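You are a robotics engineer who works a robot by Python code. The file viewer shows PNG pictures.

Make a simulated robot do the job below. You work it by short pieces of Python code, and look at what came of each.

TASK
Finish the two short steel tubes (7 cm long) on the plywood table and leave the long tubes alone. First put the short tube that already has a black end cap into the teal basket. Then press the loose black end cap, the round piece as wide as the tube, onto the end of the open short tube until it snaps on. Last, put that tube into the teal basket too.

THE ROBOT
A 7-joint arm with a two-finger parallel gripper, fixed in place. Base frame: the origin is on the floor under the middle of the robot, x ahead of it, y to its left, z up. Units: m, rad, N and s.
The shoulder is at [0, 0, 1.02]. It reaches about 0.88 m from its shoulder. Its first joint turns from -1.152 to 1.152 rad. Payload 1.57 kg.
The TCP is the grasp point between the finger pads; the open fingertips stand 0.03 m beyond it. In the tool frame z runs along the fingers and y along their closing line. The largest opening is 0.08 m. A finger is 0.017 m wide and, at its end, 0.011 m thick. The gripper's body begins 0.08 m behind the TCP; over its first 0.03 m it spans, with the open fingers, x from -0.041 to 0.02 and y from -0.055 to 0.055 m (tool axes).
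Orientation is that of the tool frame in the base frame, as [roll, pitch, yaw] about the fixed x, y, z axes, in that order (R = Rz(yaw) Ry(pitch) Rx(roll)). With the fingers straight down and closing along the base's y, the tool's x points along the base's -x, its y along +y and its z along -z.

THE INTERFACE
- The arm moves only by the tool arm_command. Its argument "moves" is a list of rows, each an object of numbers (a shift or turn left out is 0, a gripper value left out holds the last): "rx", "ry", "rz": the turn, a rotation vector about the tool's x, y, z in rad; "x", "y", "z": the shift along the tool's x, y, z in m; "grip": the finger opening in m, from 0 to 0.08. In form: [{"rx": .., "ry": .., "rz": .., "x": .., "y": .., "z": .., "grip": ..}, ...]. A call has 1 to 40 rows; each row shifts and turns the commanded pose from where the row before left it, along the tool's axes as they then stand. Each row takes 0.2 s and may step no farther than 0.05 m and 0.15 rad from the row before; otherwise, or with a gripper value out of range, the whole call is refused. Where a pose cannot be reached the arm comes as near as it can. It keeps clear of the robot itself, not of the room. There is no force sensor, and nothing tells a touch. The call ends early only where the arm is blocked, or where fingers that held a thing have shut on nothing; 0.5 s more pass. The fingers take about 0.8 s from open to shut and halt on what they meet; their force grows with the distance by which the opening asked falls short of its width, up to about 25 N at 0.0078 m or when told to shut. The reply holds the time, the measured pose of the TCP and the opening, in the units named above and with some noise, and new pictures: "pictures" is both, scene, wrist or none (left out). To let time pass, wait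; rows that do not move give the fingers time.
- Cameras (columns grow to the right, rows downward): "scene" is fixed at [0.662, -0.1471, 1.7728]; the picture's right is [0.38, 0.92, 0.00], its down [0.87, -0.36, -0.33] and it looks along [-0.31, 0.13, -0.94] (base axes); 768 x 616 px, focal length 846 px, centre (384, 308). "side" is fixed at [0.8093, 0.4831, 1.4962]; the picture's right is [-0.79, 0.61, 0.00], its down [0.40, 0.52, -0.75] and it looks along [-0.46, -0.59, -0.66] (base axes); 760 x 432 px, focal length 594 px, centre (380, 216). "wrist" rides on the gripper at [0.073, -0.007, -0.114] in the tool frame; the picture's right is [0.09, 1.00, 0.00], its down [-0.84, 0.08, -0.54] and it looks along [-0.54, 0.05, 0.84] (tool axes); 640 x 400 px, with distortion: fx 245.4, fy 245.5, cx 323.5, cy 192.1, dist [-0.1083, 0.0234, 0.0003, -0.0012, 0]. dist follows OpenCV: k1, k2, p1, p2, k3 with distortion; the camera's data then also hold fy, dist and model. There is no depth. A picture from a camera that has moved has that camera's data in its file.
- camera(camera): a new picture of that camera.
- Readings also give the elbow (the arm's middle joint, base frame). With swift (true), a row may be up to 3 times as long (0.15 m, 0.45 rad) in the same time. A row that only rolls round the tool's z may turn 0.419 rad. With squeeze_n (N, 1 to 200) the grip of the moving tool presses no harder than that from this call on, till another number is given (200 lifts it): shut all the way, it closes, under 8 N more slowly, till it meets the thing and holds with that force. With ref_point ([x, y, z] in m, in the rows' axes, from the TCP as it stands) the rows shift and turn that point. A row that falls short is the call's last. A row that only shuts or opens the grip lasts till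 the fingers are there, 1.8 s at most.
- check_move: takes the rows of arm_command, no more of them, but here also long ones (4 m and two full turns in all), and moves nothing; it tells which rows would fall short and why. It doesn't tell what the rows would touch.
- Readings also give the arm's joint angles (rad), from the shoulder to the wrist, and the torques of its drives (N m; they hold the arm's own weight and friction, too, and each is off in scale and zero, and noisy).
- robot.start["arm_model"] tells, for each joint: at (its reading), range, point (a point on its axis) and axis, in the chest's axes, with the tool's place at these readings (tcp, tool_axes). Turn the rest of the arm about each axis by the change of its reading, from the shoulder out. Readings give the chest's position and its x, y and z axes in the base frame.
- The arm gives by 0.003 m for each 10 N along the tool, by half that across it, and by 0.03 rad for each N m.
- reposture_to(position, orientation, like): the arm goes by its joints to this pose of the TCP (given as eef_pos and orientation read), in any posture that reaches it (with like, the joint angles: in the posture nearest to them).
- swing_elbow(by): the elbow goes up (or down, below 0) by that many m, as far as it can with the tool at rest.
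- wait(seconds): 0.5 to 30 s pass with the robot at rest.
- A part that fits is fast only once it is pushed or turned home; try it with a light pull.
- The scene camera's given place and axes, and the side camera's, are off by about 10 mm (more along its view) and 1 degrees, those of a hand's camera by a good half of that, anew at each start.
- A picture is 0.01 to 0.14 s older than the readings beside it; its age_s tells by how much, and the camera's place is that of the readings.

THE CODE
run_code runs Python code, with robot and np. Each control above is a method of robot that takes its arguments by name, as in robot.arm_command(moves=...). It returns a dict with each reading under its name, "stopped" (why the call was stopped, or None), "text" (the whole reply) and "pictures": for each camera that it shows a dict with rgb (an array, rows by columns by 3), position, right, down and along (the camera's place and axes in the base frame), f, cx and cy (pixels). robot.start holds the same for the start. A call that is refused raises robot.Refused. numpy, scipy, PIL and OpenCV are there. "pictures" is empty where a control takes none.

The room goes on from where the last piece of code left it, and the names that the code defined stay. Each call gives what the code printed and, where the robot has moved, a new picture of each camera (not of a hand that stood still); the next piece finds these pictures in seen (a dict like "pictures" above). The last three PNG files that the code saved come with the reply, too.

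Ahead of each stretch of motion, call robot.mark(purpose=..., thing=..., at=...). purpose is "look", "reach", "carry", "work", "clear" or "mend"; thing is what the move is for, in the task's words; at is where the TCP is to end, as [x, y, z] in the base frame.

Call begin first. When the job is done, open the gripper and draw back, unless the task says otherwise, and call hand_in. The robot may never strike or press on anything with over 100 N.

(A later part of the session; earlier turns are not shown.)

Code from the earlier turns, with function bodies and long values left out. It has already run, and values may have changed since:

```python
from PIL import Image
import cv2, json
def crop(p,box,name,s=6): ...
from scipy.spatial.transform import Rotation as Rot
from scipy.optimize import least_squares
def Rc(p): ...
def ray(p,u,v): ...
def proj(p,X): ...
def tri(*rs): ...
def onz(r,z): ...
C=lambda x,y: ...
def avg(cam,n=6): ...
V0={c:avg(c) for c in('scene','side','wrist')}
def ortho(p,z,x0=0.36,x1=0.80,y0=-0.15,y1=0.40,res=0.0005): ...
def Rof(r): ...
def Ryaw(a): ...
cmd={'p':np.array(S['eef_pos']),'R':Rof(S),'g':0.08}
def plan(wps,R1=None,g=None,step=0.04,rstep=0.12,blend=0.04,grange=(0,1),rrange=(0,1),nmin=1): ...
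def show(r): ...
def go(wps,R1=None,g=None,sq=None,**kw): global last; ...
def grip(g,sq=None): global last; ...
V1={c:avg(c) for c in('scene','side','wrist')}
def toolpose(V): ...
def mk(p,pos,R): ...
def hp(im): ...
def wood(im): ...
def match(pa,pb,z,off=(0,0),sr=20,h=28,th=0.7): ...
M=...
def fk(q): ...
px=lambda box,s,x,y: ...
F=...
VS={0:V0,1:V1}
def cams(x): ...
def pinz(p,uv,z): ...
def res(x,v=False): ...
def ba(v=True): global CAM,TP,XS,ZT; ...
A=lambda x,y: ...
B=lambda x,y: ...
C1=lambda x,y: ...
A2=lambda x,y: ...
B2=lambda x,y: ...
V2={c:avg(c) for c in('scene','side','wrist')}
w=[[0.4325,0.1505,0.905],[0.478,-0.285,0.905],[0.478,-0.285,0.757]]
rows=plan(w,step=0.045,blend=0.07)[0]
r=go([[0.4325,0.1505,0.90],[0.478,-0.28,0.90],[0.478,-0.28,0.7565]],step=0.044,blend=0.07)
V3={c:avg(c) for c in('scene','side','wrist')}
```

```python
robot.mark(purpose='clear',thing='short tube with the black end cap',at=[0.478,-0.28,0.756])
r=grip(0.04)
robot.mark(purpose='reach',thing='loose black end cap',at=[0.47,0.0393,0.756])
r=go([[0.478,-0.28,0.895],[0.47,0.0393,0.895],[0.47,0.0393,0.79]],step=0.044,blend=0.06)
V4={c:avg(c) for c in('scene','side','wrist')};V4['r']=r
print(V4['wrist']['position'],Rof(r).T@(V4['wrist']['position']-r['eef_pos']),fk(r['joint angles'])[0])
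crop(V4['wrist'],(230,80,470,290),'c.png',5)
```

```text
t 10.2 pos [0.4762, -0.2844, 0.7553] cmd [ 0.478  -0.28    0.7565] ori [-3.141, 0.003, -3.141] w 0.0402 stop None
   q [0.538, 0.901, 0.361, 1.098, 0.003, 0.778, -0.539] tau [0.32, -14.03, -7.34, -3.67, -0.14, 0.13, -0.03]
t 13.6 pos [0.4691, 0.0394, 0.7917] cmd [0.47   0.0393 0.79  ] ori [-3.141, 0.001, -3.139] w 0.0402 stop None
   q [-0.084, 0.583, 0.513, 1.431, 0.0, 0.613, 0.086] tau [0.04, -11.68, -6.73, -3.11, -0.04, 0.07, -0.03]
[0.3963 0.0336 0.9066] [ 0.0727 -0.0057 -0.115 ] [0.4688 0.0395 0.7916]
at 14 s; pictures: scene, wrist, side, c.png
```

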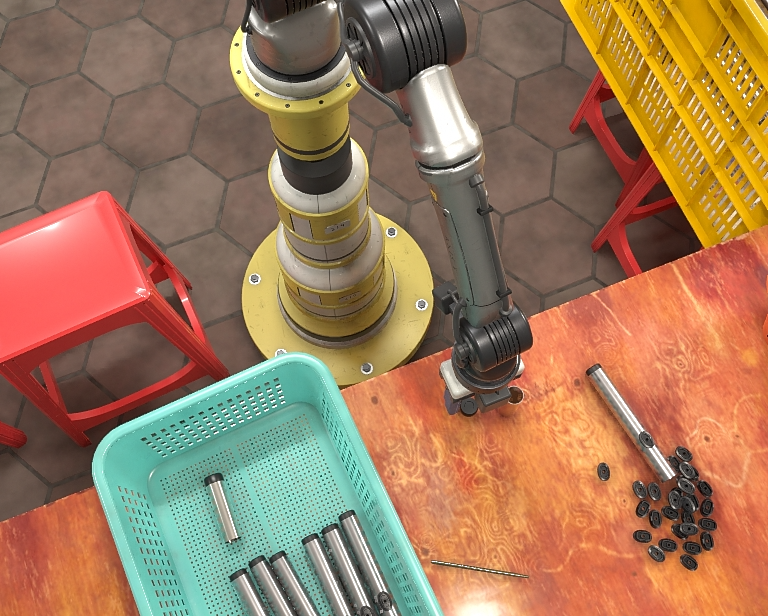

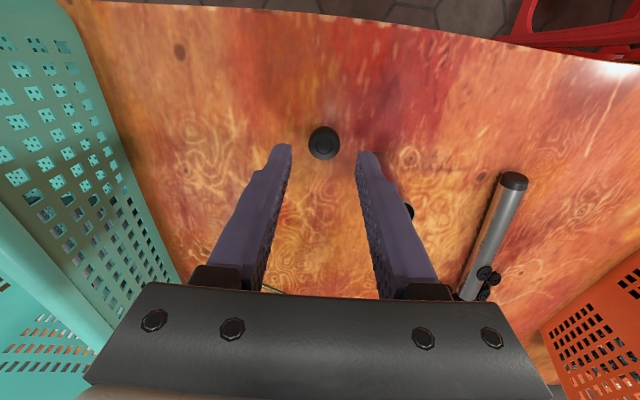

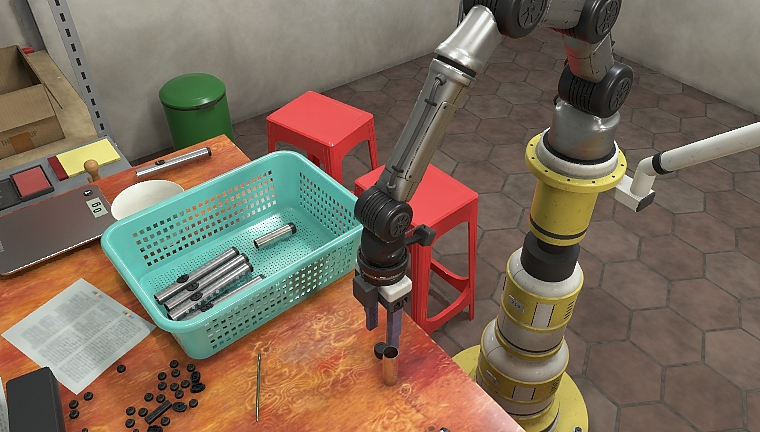

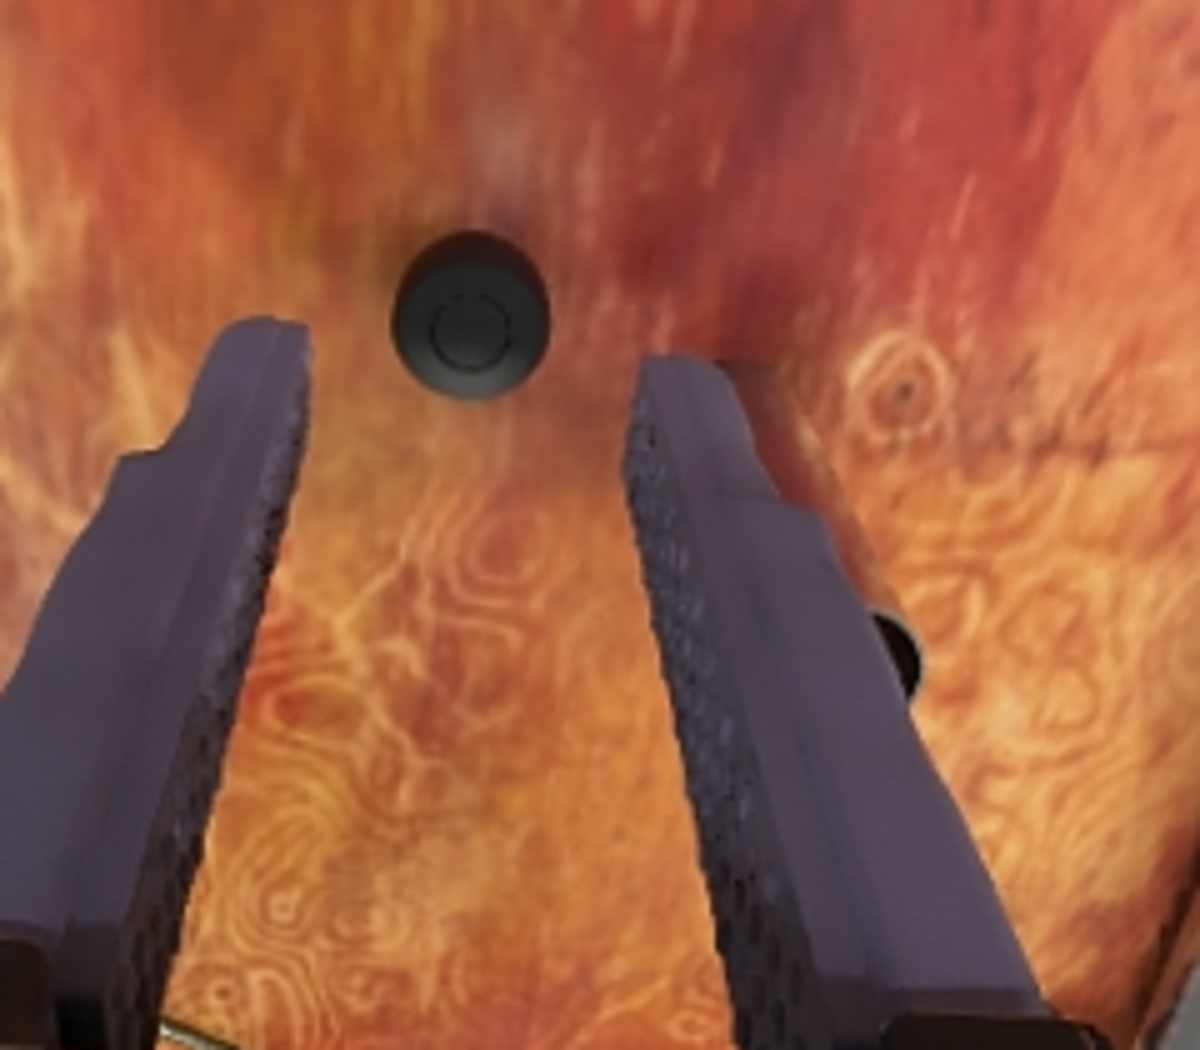

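```python
def camnow(V):
    p,R=toolpose(V);t=CAM['tool'];return mk(V['wrist'],p+R@t['position'],R@Rc(t))
for k,V in((2,V2),(4,V4)):
    VS[k]=V;M[k]=match(CAM['scene'],camnow(V),ZT,sr=12)
F+=[(4,'wrist',1,-1,px((230,80),5,309,324)),(4,'wrist',1,1,px((230,80),5,640,353)),(4,'wrist',-1,1,px((230,80),5,621,468))]
ba(False)
for k in TP: print(k,TP[k][0],VS[k]['r']['eef_pos'],Rot.from_matrix(TP[k][1]).as_euler('xyz'),VS[k]['r']['orientation'])
def circ(c,r,z,n=72):
    a=np.linspace(0,2*np.pi,n,endpoint=False);return np.c_[c[0]+r*np.cos(a),c[1]+r*np.sin(a),np.full(n,z)]
def over(cam,rgb,cen,half,s,curves,gam=1.0):
    u=proj(cam,np.array(cen))[0].round().astype(int);box=(u[0]-half,u[1]-half,u[0]+half,u[1]+half)
    im=np.array(Image.fromarray(rgb).crop(box).resize((2*half*s,)*2,Image.BICUBIC));im=(255*(im/255.)**gam).astype(np.uint8)
    for cv_,col in curves:
        for q in (proj(cam,cv_)-box[:2]+.5)*s-.5: cv2.circle(im,(int(round(q[0])),int(round(q[1]))),1,col,-1)
    return im
def outline(cam,rgb,cen,rmax,n=60):
    u=proj(cam,np.array(cen))[0];g=rgb[...,0].astype(np.float32);out=[]
    for a in np.linspace(0,2*np.pi,n,endpoint=False):
        t=np.arange(rmax*.3,rmax,.1);v=cv2.remap(g,(u[0]+t*np.cos(a)).astype(np.float32)[None],(u[1]+t*np.sin(a)).astype(np.float32)[None],cv2.INTER_CUBIC)[0]
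        d=np.gradient(cv2.GaussianBlur(v[None],(0,0),3)[0]);i=d.argmax();out.append(u+t[i]*np.array([np.cos(a),np.sin(a)]))
    return np.array(out)
c0=[.4698,.0393,.728]
O={1:outline(CAM[1],V1['wrist']['rgb'],c0,20),2:outline(CAM[2],V2['wrist']['rgb'],c0,26),4:outline(CAM[4],V4['wrist']['rgb'],c0,23),'scene':outline(CAM['scene'],V0['scene']['rgb'],c0,13)}
def capmodel(x):
    cx,cy,rh,rp,H,hp_=x
    return np.vstack([circ((cx,cy),rp,ZT),circ((cx,cy),rh,ZT+hp_),circ((cx,cy),rh,ZT+H-.0015),circ((cx,cy),rh-.0004,ZT+H-.0004),circ((cx,cy),rh-.0015,ZT+H)])
def sil(cam,pts,o):
    h=cv2.convexHull(proj(cam,pts).astype(np.float32));return np.array([cv2.pointPolygonTest(h,(float(a),float(b)),True) for a,b in o])
s=least_squares(lambda x:np.concatenate([sil(CAM[k],capmodel(x-1),o) for k,o in O.items()]),1+np.array([.4698,.0393,.0116,.0095,.018,.008]),diff_step=3e-5,loss='soft_l1',f_scale=.3,x_scale=.001)
CP=s.x-1;print(CP,np.std(s.fun))
Image.fromarray(np.hstack([over(CAM[k],VS[k]['wrist']['rgb'],c0,25,10,[(capmodel(CP)[::3],(0,255,0))] if k!=2 else [],.5) for k in(1,2,4)])).save('a.png')
```

```text
[[ 0.0032 -0.0001 -0.0103  0.0008  0.0144  0.0113]
 [ 0.0027 -0.0041  0.0014  0.0014  0.0032  0.0021]
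 [-0.0066  0.0016  0.0026  0.0063  0.0037  0.0017]] 
ZT 0.7195930938427578 +- 0.000840270992153409 dw 0.0007464833037301115 
 [[-0.0001 -0.0007  0.0004  0.0008  0.      0.0007]
 [ 0.0003 -0.0001  0.0011 -0.0004  0.0004 -0.0002]
 [ 0.0001  0.0005 -0.001  -0.0008 -0.0001 -0.0004]
 [-0.0004  0.0003 -0.0004  0.0004  0.0002 -0.0004]]
0 [0.3611 0.2064 1.119 ] [0.3612, 0.2071, 1.1186] [ 3.1409 -0.0007 -3.141 ] [-3.141, -0.001, -3.141]
1 [0.4309 0.1504 0.8105] [0.4306, 0.1505, 0.8094] [-3.1401 -0.0048 -3.1405] [-3.141, -0.004, -3.141]
2 [0.433  0.15   0.7524] [0.4329, 0.1495, 0.7534] [-3.1377  0.0038  3.1415] [-3.139, 0.004, -3.141]
4 [0.4687 0.0397 0.7913] [0.4691, 0.0394, 0.7917] [-3.1407  0.0018  3.1412] [-3.141, 0.001, -3.139]
[0.4696 0.0398 0.0115 0.0097 0.0171 0.0073] 0.17354954957484414
at 14 s; pictures: a.png
```

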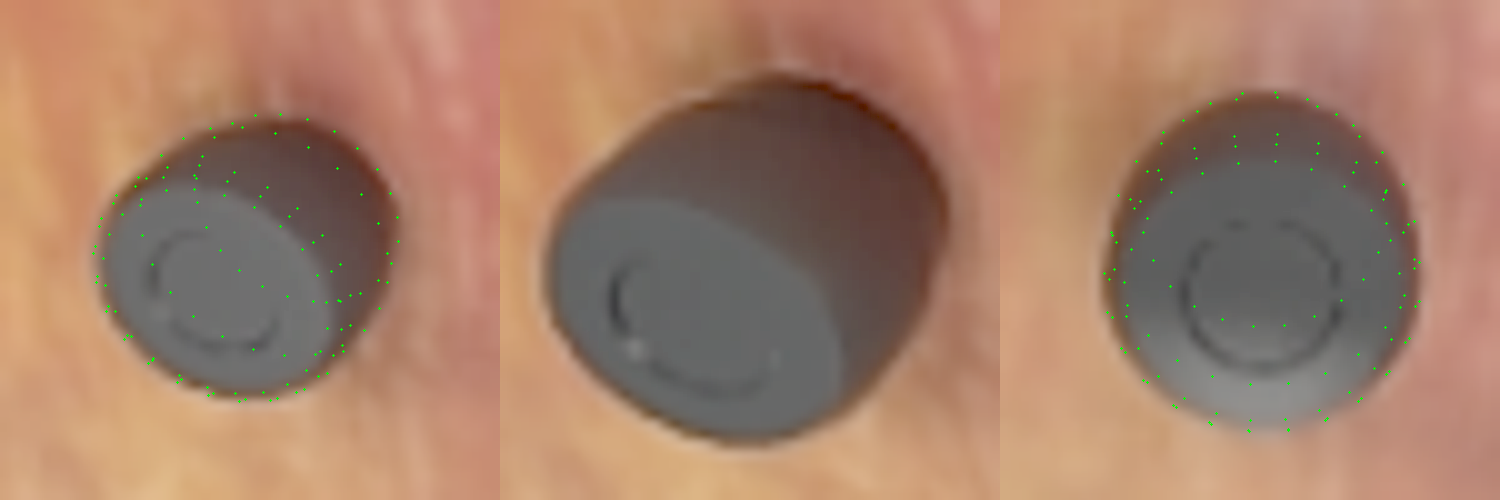

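```python
YAW=np.radians(40)
print(robot.check_move(moves=plan([[0.4702,0.0396,0.7562]],Ryaw(YAW),rstep=0.145)[0])['text'])
robot.mark(purpose='reach',thing='loose black end cap',at=[0.4696,0.0398,0.757])
r=go([[0.4702,0.0396,0.7562]],Ryaw(YAW),rstep=0.145)
def snap(r,n=5):
    V={c:avg(c,n) for c in('scene','side','wrist')};V['r']=r;return V
def locate(V):
    # true tool pose from the table texture
    p0,R0=toolpose(V);t=CAM['tool']
    m=match(CAM['scene'],camnow(V),ZT,sr=12);X=pinz(CAM['scene'],m[:,:2],ZT)
    def cam(x):
        R=Rot.from_rotvec(x[3:]).as_matrix()@R0;return mk(V['wrist'],p0+x[:3]+R@t['position'],R@Rc(t)),p0+x[:3],R
    s=least_squares(lambda x:(proj(cam(x)[0],X)-m[:,2:]).ravel(),np.zeros(6),loss='soft_l1',f_scale=.15,x_scale=.001)
    V['cam'],V['p'],V['R']=cam(s.x)
    print('located',len(m),np.median(abs(s.fun)).round(3),V['p'],Rot.from_matrix(V['R']).as_euler('xyz'),'tip',V['p']+.03*V['R'][:,2])
V5=snap(r);locate(V5)
print('cap head in tool',V5['R'].T@(np.array([CP[0],CP[1],ZT+.0073])-V5['p']))
crop(V5['wrist'],(230,100,470,290),'c.png',5);crop(V5['side'],(340,310,440,400),'b.png',10)
```

```text
every row is in reach
t 15.5 pos [0.4699, 0.0376, 0.7574] cmd [0.4702 0.0396 0.7562] ori [3.14, -0.001, -2.446] w 0.0402 stop None
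   q [-0.079, 0.649, 0.539, 1.396, 0.005, 0.557, -0.621] tau [0.52, -12.31, -6.32, -2.57, -0.1, -0.06, -0.09]
located 151 0.038 [0.4698 0.0377 0.757 ] [ 3.14   -0.0001 -2.4442] tip [0.4698 0.0378 0.727 ]
cap head in tool [-0.0012  0.0016  0.0301]
at 15 s; pictures: scene, wrist, side, c.png, b.png
```

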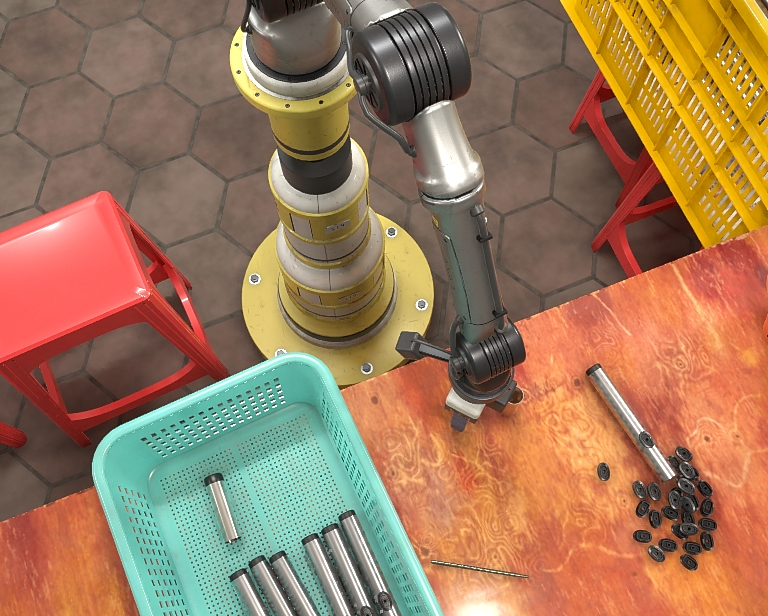

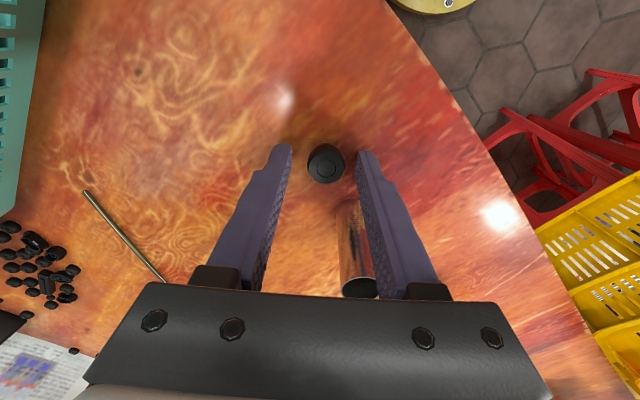

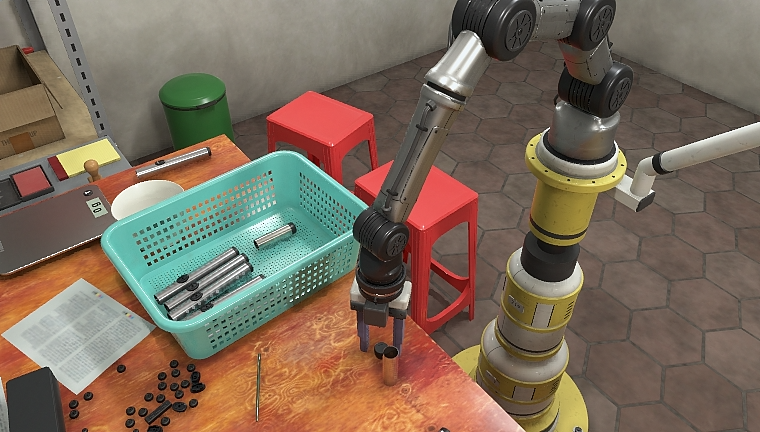

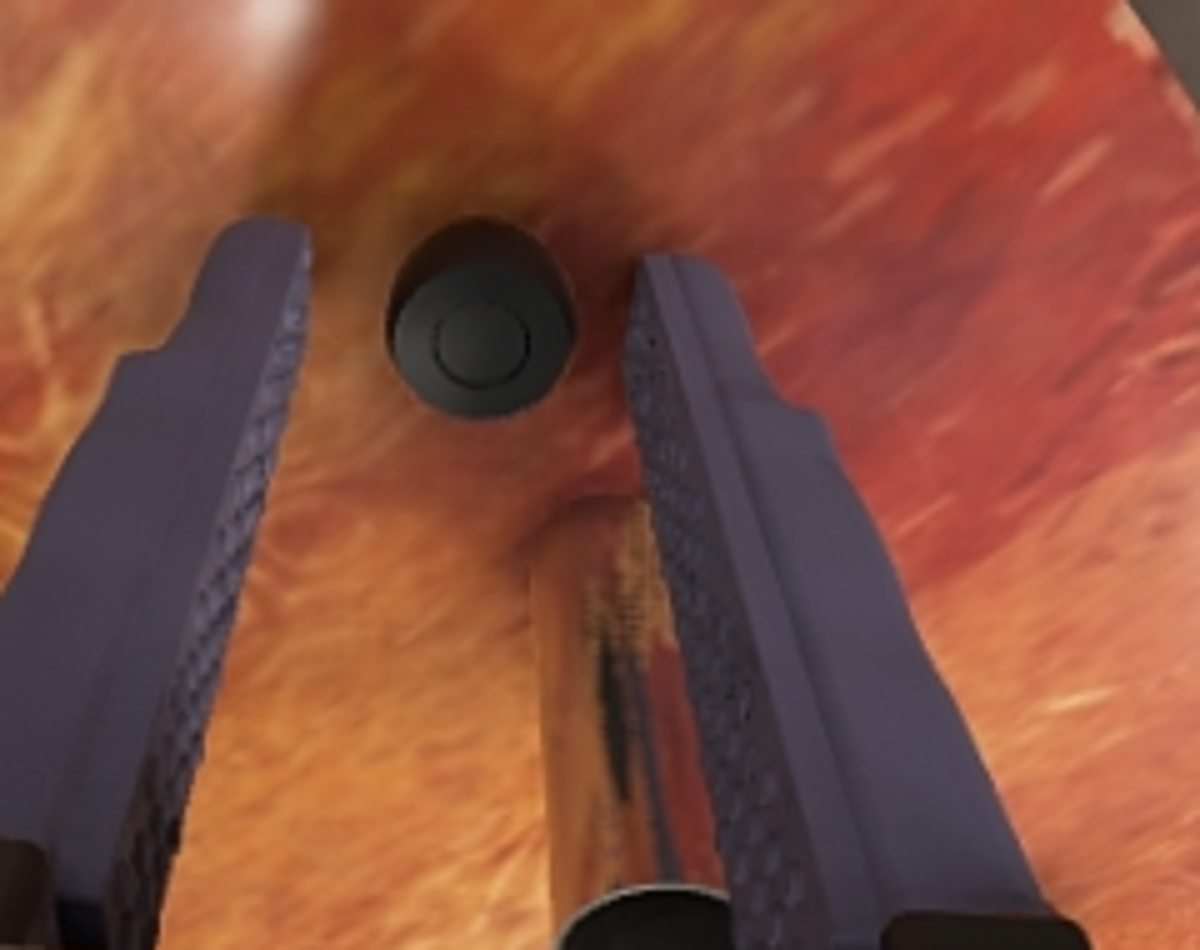

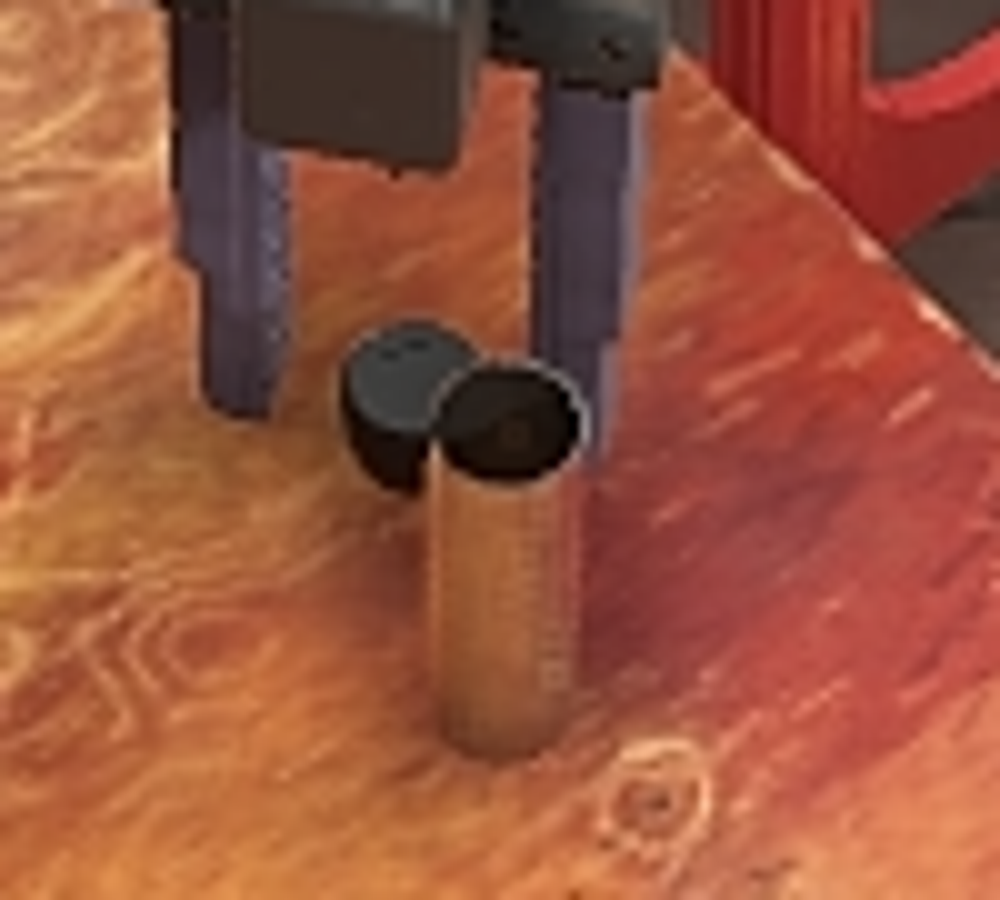

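```python
r=go([cmd['p']+[-0.0002,0.002,-0.0002]],g=0.032,nmin=2)
r=grip(0.0,sq=25)
V6=snap(r);locate(V6)
crop(V6['wrist'],(260,110,400,230),'c.png',8);crop(V6['side'],(340,310,440,400),'b.png',10)
# tube rim fit from the fixed cameras and wrist views
def ridge(cam,rgb,c,r,z,angs=None,w=2.0):
    P=proj(cam,circ(c,r,z,48));u=proj(cam,np.array([c[0],c[1],z]))[0];g=rgb[...,2].astype(np.float32);out=[]
    for i,q in enumerate(P):
        if angs is not None and i not in angs: continue
        n=(q-u)/np.linalg.norm(q-u);t=np.arange(-w,w,.05)
        v=cv2.remap(g,(q[0]+t*n[0]).astype(np.float32)[None],(q[1]+t*n[1]).astype(np.float32)[None],cv2.INTER_CUBIC)[0]
        out.append(q+t[v.argmax()]*n)
    return np.array(out)
T0=tri(A(446,571),B(246,194));print(T0);T0=T0[0]
RO={k:ridge(CAM[k],V0[k]['rgb'],T0,.0106,T0[2]) for k in('scene','side')}
s=least_squares(lambda x:np.concatenate([sil(CAM[k],circ(x-1,x[3]-1,x[2]-1),o) for k,o in RO.items()]),1+np.r_[T0,.0106],diff_step=3e-5,loss='soft_l1',f_scale=.3,x_scale=.001)
TB=s.x-1;print('tube',TB,np.std(s.fun))
Image.fromarray(np.hstack([over(CAM[4],V4['wrist']['rgb'],TB[:3],30,8,[(circ(TB,TB[3],TB[2]),(0,255,0))]),over(V5['cam'],V5['wrist']['rgb'],TB[:3],30,8,[(circ(TB,TB[3],TB[2]),(0,255,0))]),over(CAM['side'],V6['side']['rgb'],TB[:3],20,12,[(circ(TB,TB[3],TB[2]),(0,255,0))])])).save('a.png')
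```

```text
t 16.1 pos [0.4699, 0.0408, 0.7548] cmd [0.47   0.0416 0.756 ] ori [3.14, -0.001, -2.446] w 0.0321 stop None
   q [-0.084, 0.651, 0.539, 1.396, 0.005, 0.555, -0.616] tau [0.12, -11.54, -6.85, -2.91, -0.09, 0.15, -0.02]
t 16.7 pos [0.4699, 0.0408, 0.7548] cmd [0.47   0.0416 0.756 ] ori [3.14, -0.001, -2.446] w 0.0224 stop None
   q [-0.086, 0.653, 0.539, 1.395, 0.005, 0.555, -0.616] tau [0.3, -11.98, -6.68, -2.83, -0.09, 0.06, -0.06]
located 167 0.046 [0.4697 0.0404 0.7559] [ 3.1402  0.     -2.4442] tip [0.4697 0.0404 0.7259]
(array([0.4877, 0.0847, 0.7894]), [0.0002, 0.0002])
tube [0.4878 0.0846 0.7896 0.0111] 0.22890298391671038
at 17 s; pictures: scene, wrist, side, c.png, b.png, a.png
```

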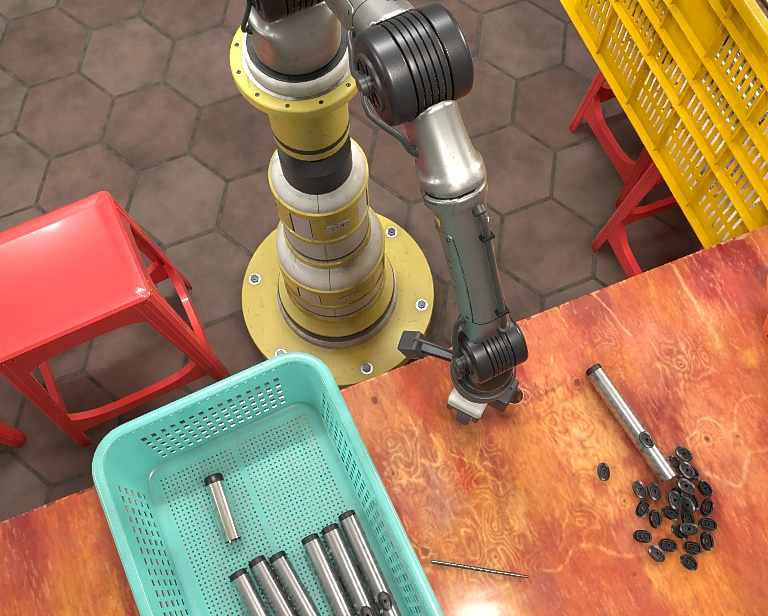

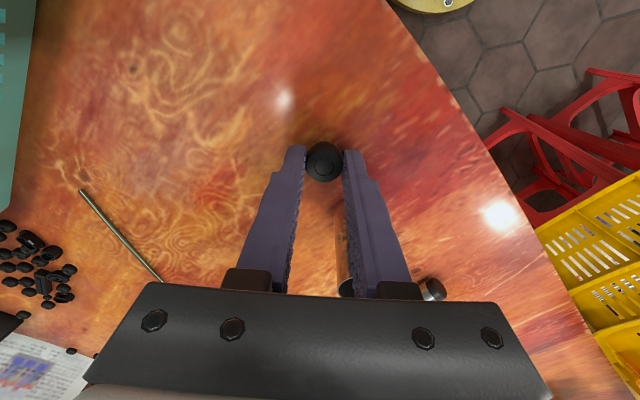

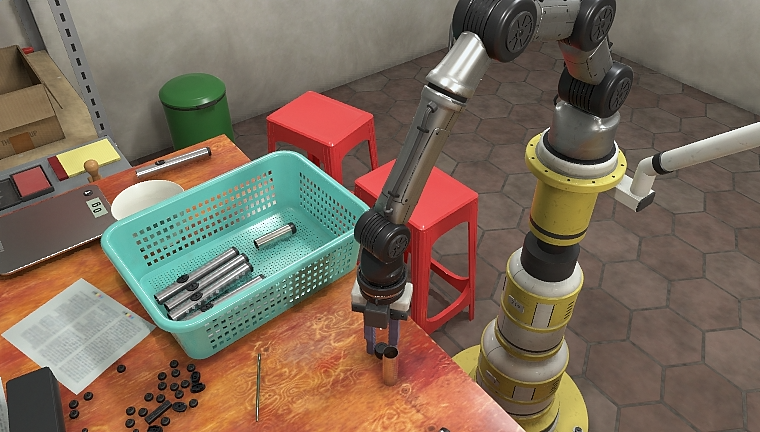

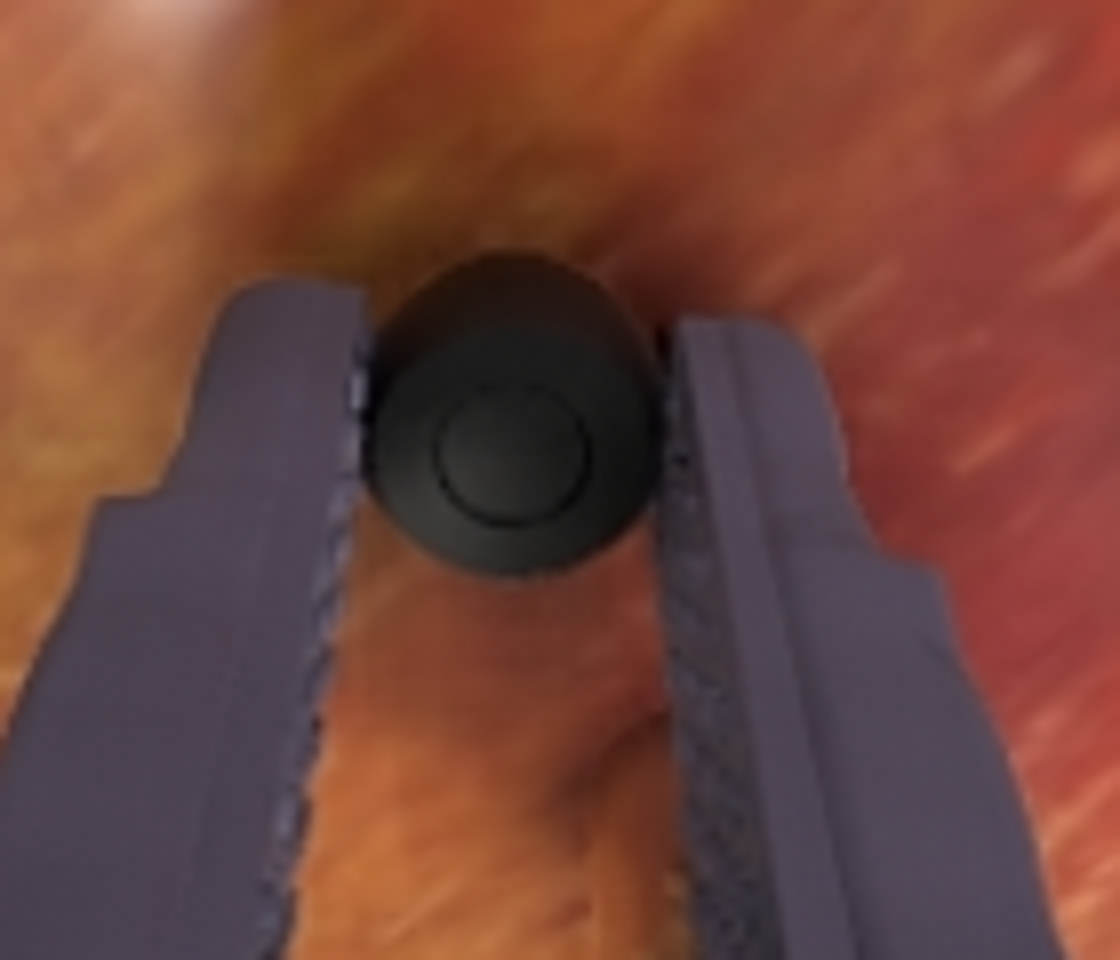

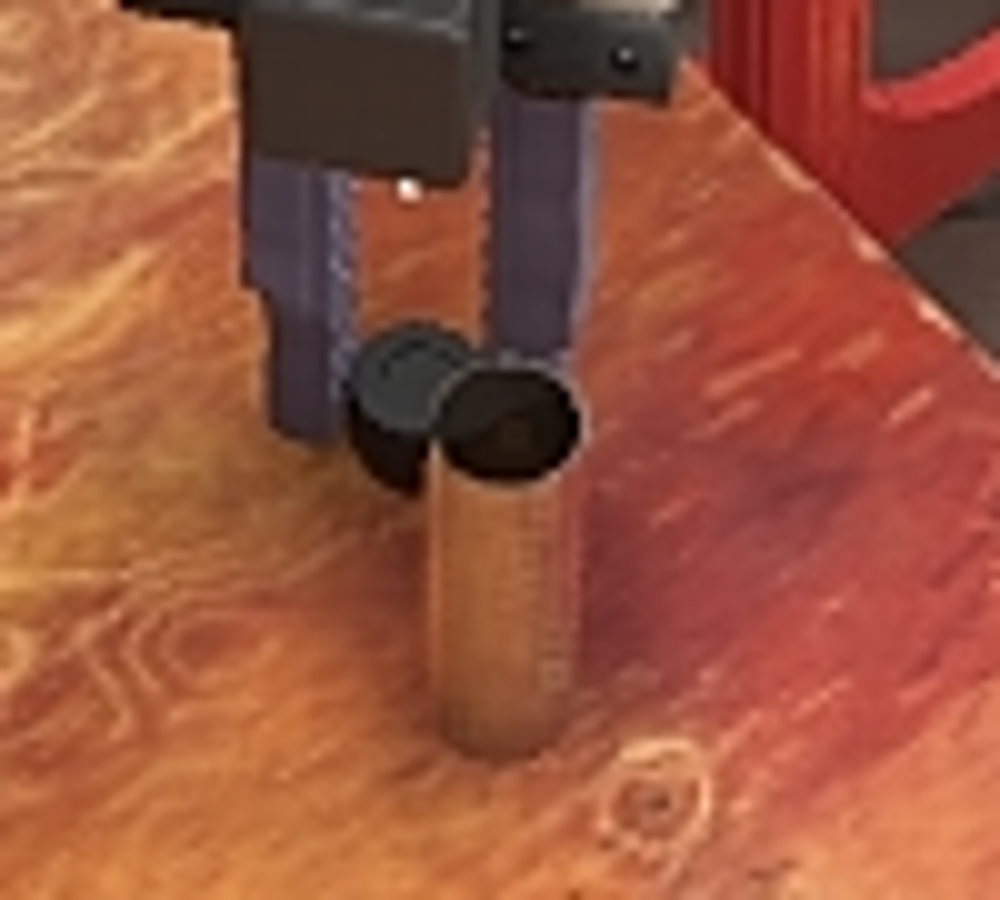

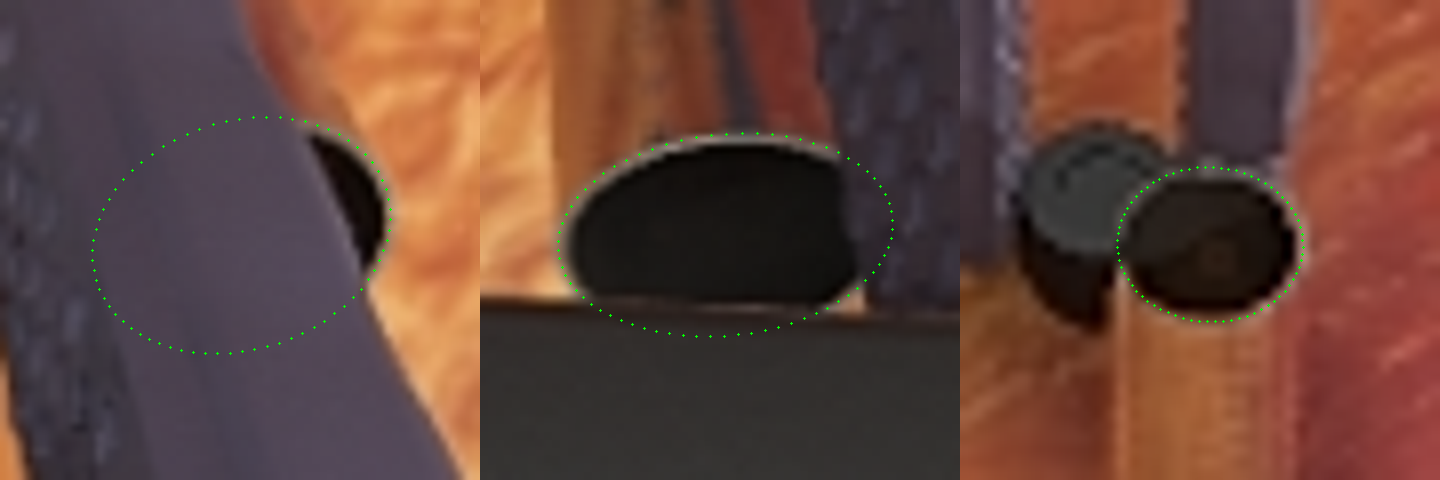

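```python
robot.mark(purpose='carry',thing='loose black end cap',at=[0.4878,0.0846,0.831])
r=go([[0.470,0.0416,0.85],[0.4882,0.0852,0.85],[0.4882,0.0852,0.831]],step=0.025,blend=0.02)
V7=snap(r);locate(V7)
crop(V7['wrist'],(270,100,380,210),'c.png',9);crop(V7['side'],(360,315,425,385),'b.png',14)
```

```text
t 18.7 pos [0.4884, 0.0863, 0.8314] cmd [0.4882 0.0852 0.831 ] ori [3.14, -0.001, -2.446] w 0.0224 stop None
   q [-0.173, 0.588, 0.443, 1.354, 0.003, 0.759, -0.525] tau [-0.04, -12.45, -6.65, -3.17, -0.05, -0.02, -0.07]
located 285 0.034 [0.4884 0.0859 0.8322] [ 3.1395 -0.0006 -2.4444] tip [0.4883 0.0859 0.8022]
at 19 s; pictures: scene, wrist, side, c.png, b.png
```

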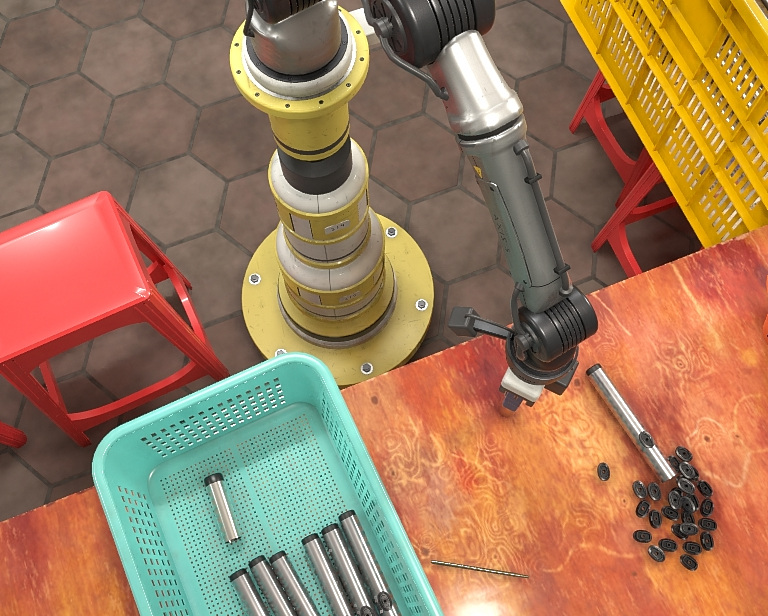

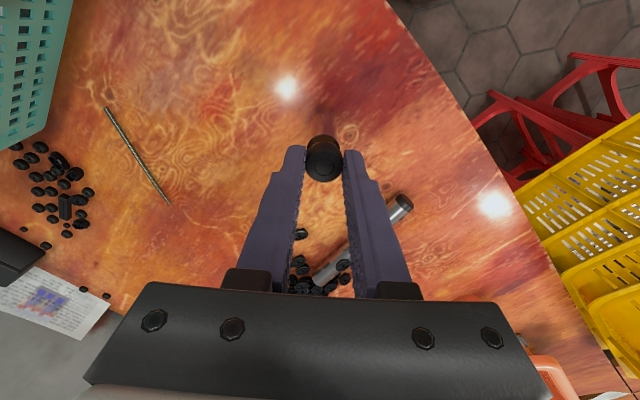

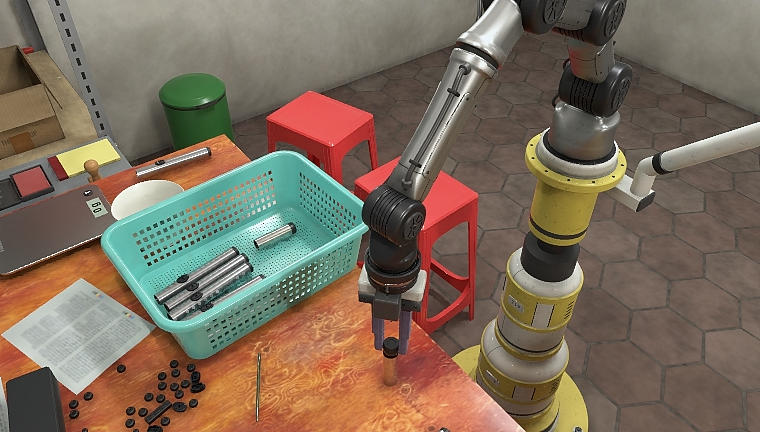

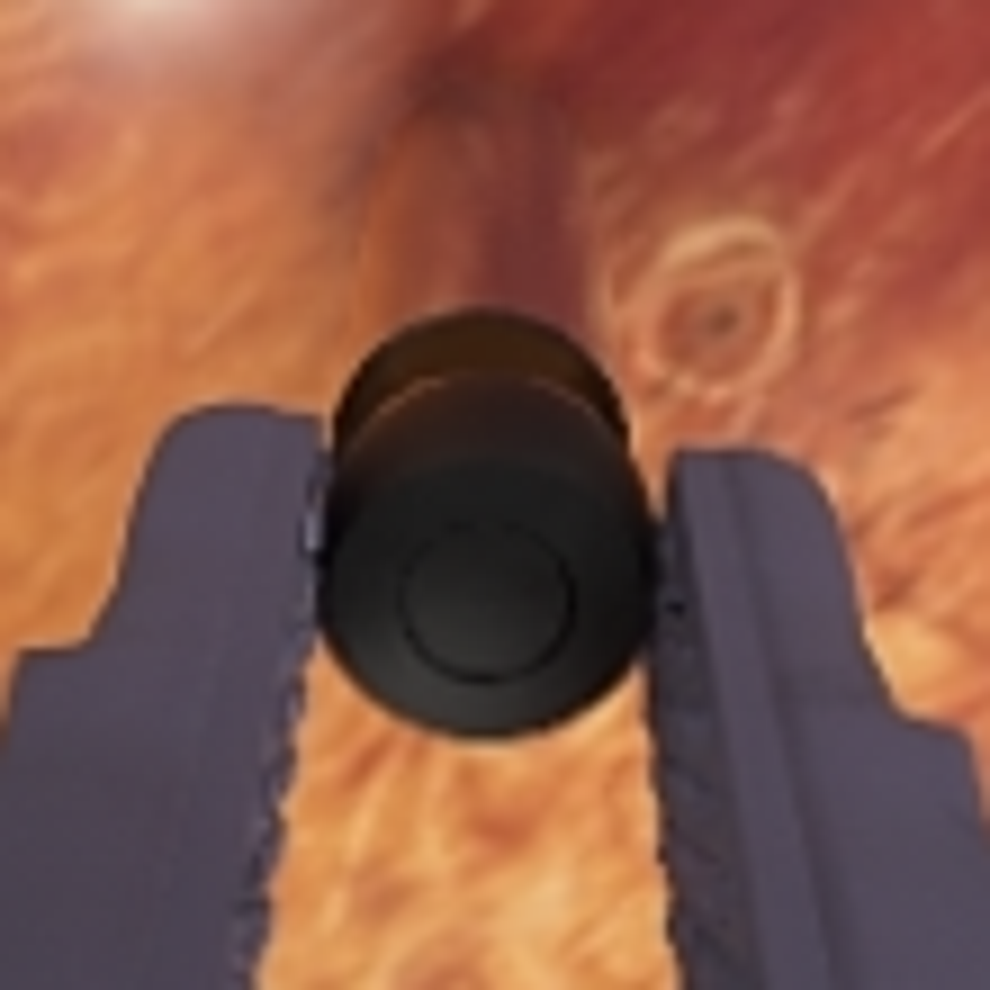

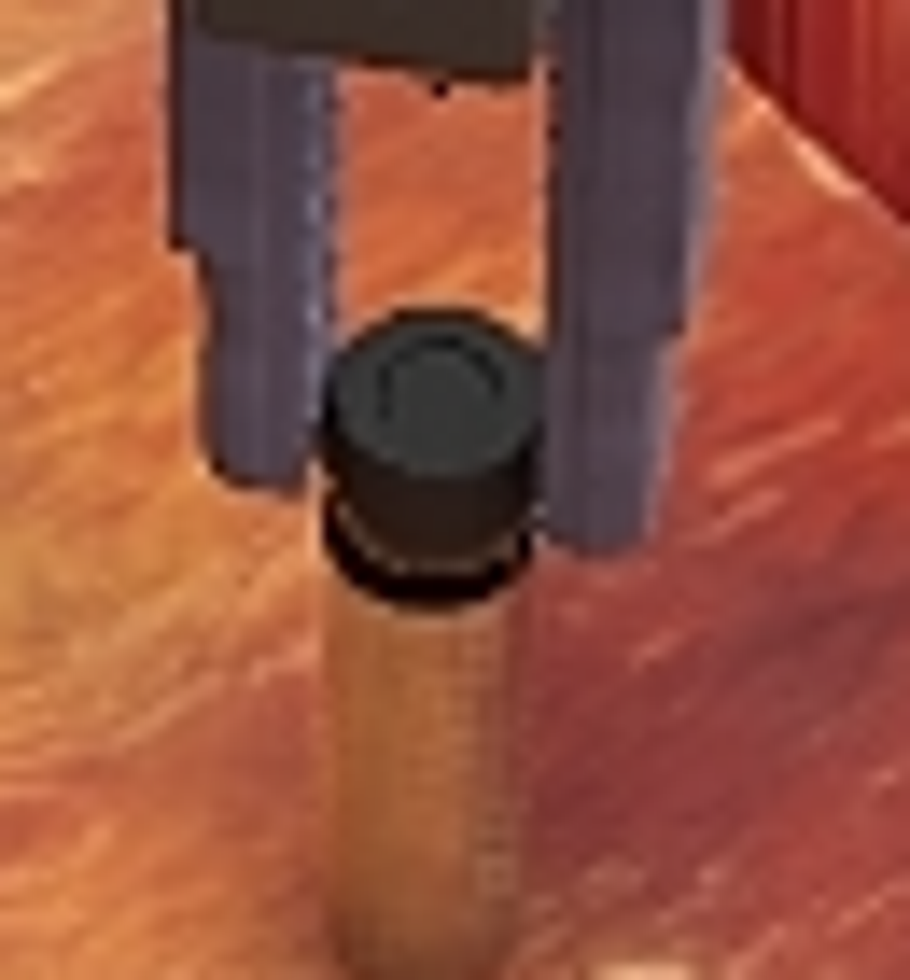

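```python
def dark_ring(cam,rgb,c,r,z,w=1.8):
    P=proj(cam,circ(c,r,z,48));u=proj(cam,np.array([c[0],c[1],z]))[0];g=rgb.astype(np.float32).mean(2);out=[]
    for q in P:
        n=(q-u)/np.linalg.norm(q-u);t=np.arange(-w,w,.05)
        v=cv2.remap(g,(q[0]+t*n[0]).astype(np.float32)[None],(q[1]+t*n[1]).astype(np.float32)[None],cv2.INTER_CUBIC)[0]
        v=v-np.linspace(v[0],v[-1],len(v))
        if v.min()<-2: out.append(q+t[v.argmin()]*n)
    return np.array(out)
def ringfit(cam,rgb,c,z,r=.0055):
    x=np.array([c[0],c[1],r])
    for it in range(2):
        o=dark_ring(cam,rgb,x,x[2],z)
        x=least_squares(lambda x:sil(cam,circ(x-1,x[2]-1,z),o),1+x,diff_step=3e-5,loss='soft_l1',f_scale=.2,x_scale=.001).x-1
    return x
zt=ZT+CP[4]
print('table V4',ringfit(CAM[4],V4['wrist']['rgb'],CP,zt),'V5',ringfit(V5['cam'],V5['wrist']['rgb'],CP,zt))
c6=ringfit(V6['cam'],V6['wrist']['rgb'],CP,zt);print('V6',c6)
ct=V6['R'].T@(np.r_[c6[:2],zt]-V6['p']);cb=V6['R'].T@(np.r_[c6[:2],ZT]-V6['p']);print(ct,cb)
g7=V7['p']+V7['R']@ct;print('V7 pred',g7,'wrist',ringfit(V7['cam'],V7['wrist']['rgb'],g7,g7[2]),'side',ringfit(CAM['side'],V7['side']['rgb'],g7,g7[2]),'bottom',V7['p']+V7['R']@cb)
def view(V,name='a.png'):
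    g=V['p']+V['R']@ct;b=V['p']+V['R']@cb
    cur=[(circ(TB,.0104,TB[2]),(0,255,0)),(circ(g,.011,g[2]),(0,200,255)),(circ(b,.0097,b[2]),(255,0,255))]
    Image.fromarray(np.hstack([over(V['cam'],V['wrist']['rgb'],TB[:3],35,10,cur,.7),over(CAM['side'],V['side']['rgb'],TB[:3],25,14,cur,.7)])).save(name)
view(V7)
```

```text
table V4 [0.4697 0.0398 0.0056] V5 [0.4697 0.0398 0.0057]
V6 [0.4694 0.0402 0.0057]
[0.0004 0.0001 0.0192] [0.0004 0.0001 0.0363]
V7 pred [0.488  0.0857 0.813 ] wrist [0.488  0.0857 0.0057] side [0.4885 0.0866 0.0063] bottom [0.4879 0.0857 0.7959]
at 19 s; pictures: a.png
```

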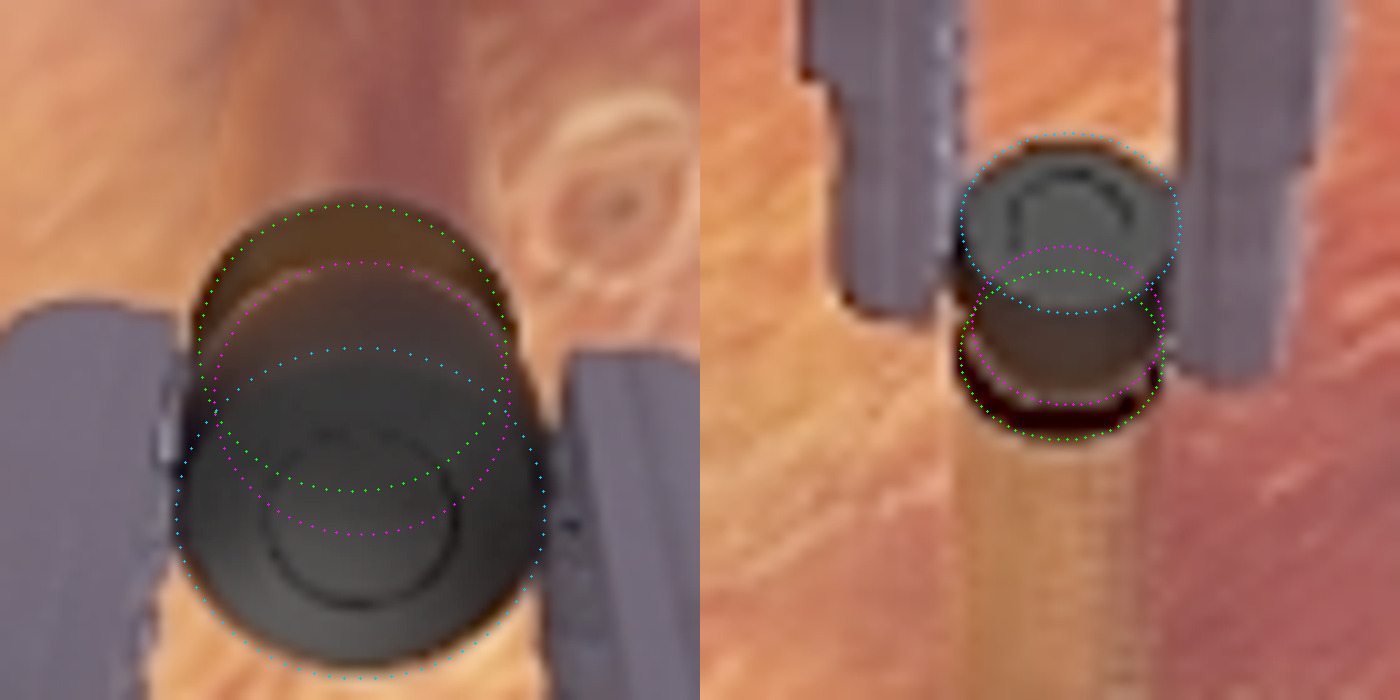

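```python
robot.mark(purpose='work',thing='loose black end cap onto the open short tube',at=[0.4882,0.0848,0.818])
r=go([cmd['p']+[-0.0001,-0.0010,-0.0052]],nmin=2)
V8=snap(r);locate(V8);print('cap bottom',V8['p']+V8['R']@cb,'tube',TB);view(V8)
```

```text
t 19.5 pos [0.4887, 0.0836, 0.8252] cmd [0.4881 0.0842 0.8258] ori [3.138, -0.001, -2.446] w 0.0224 stop None
   q [-0.169, 0.595, 0.449, 1.353, 0.003, 0.745, -0.531] tau [-0.08, -12.65, -6.82, -3.09, -0.13, -0.04, -0.02]
located 274 0.032 [0.4884 0.0837 0.8262] [ 3.1395 -0.0004 -2.4443] tip [0.4883 0.0837 0.7962]
cap bottom [0.488  0.0835 0.7899] tube [0.4878 0.0846 0.7896 0.0111]
at 19 s; pictures: scene, wrist, side, a.png
```

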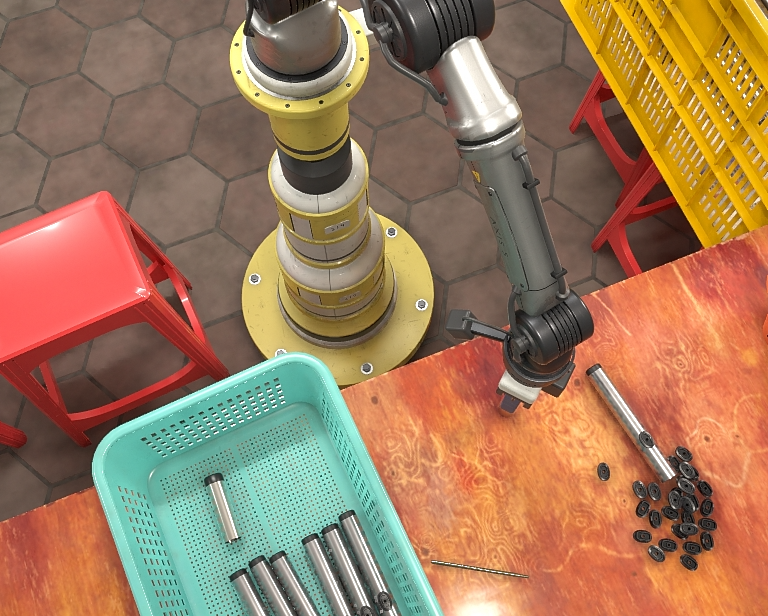

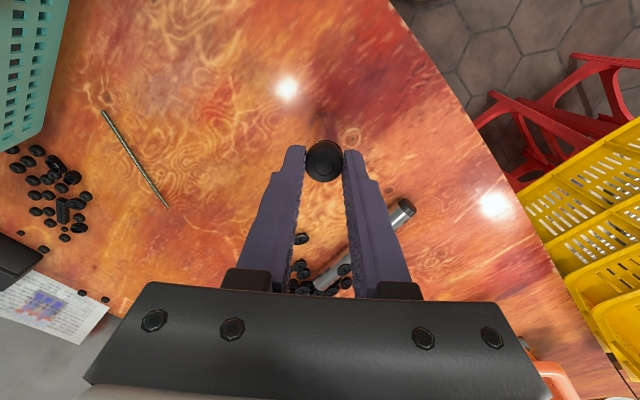

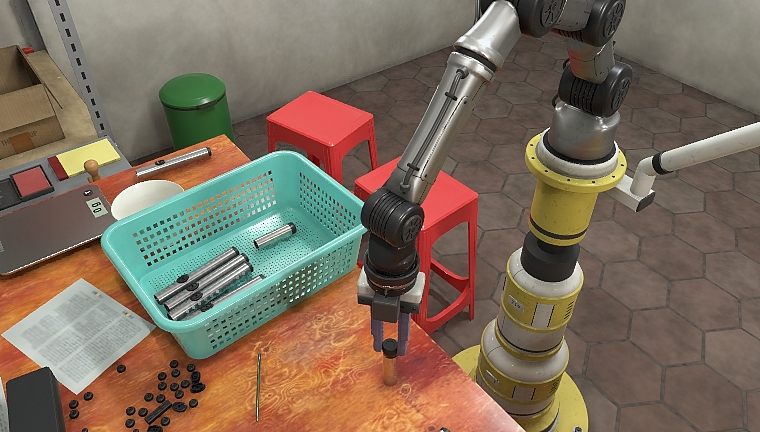

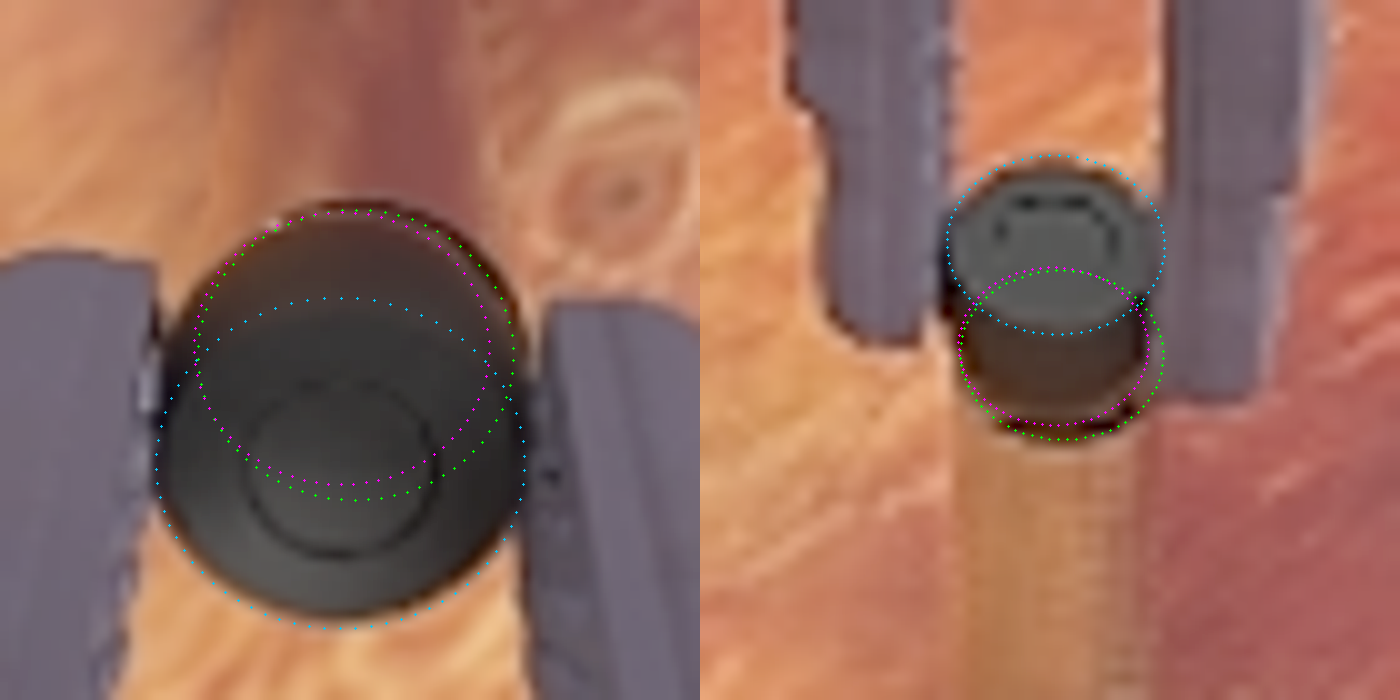

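```python
r=go([cmd['p']+[-0.0001,0.0006,-0.0003],cmd['p']+[-0.0001,0.0006,-0.004]],nmin=4,blend=0.0003)
V9=snap(r);locate(V9);print('cap bottom',V9['p']+V9['R']@cb,'tube',TB);view(V9)
g=V9['p']+V9['R']@ct;print(g,ringfit(V9['cam'],V9['wrist']['rgb'],g,g[2]))
```

```text
t 20.5 pos [0.4904, 0.0841, 0.8271] cmd [0.488  0.0848 0.8218] ori [-3.142, -0.001, -2.446] w 0.0224 stop None
   q [-0.171, 0.599, 0.447, 1.349, -0.002, 0.747, -0.525] tau [-0.11, -8.92, -4.53, -2.13, 0.04, -0.46, -0.04]
located 276 0.035 [0.4891 0.0843 0.826 ] [-3.1398 -0.0007 -2.4444] tip [0.4891 0.0842 0.796 ]
cap bottom [0.4888 0.084  0.7897] tube [0.4878 0.0846 0.7896 0.0111]
[0.4887 0.084  0.8068] [0.4888 0.0841 0.0057]
at 21 s; pictures: scene, wrist, side, a.png
```

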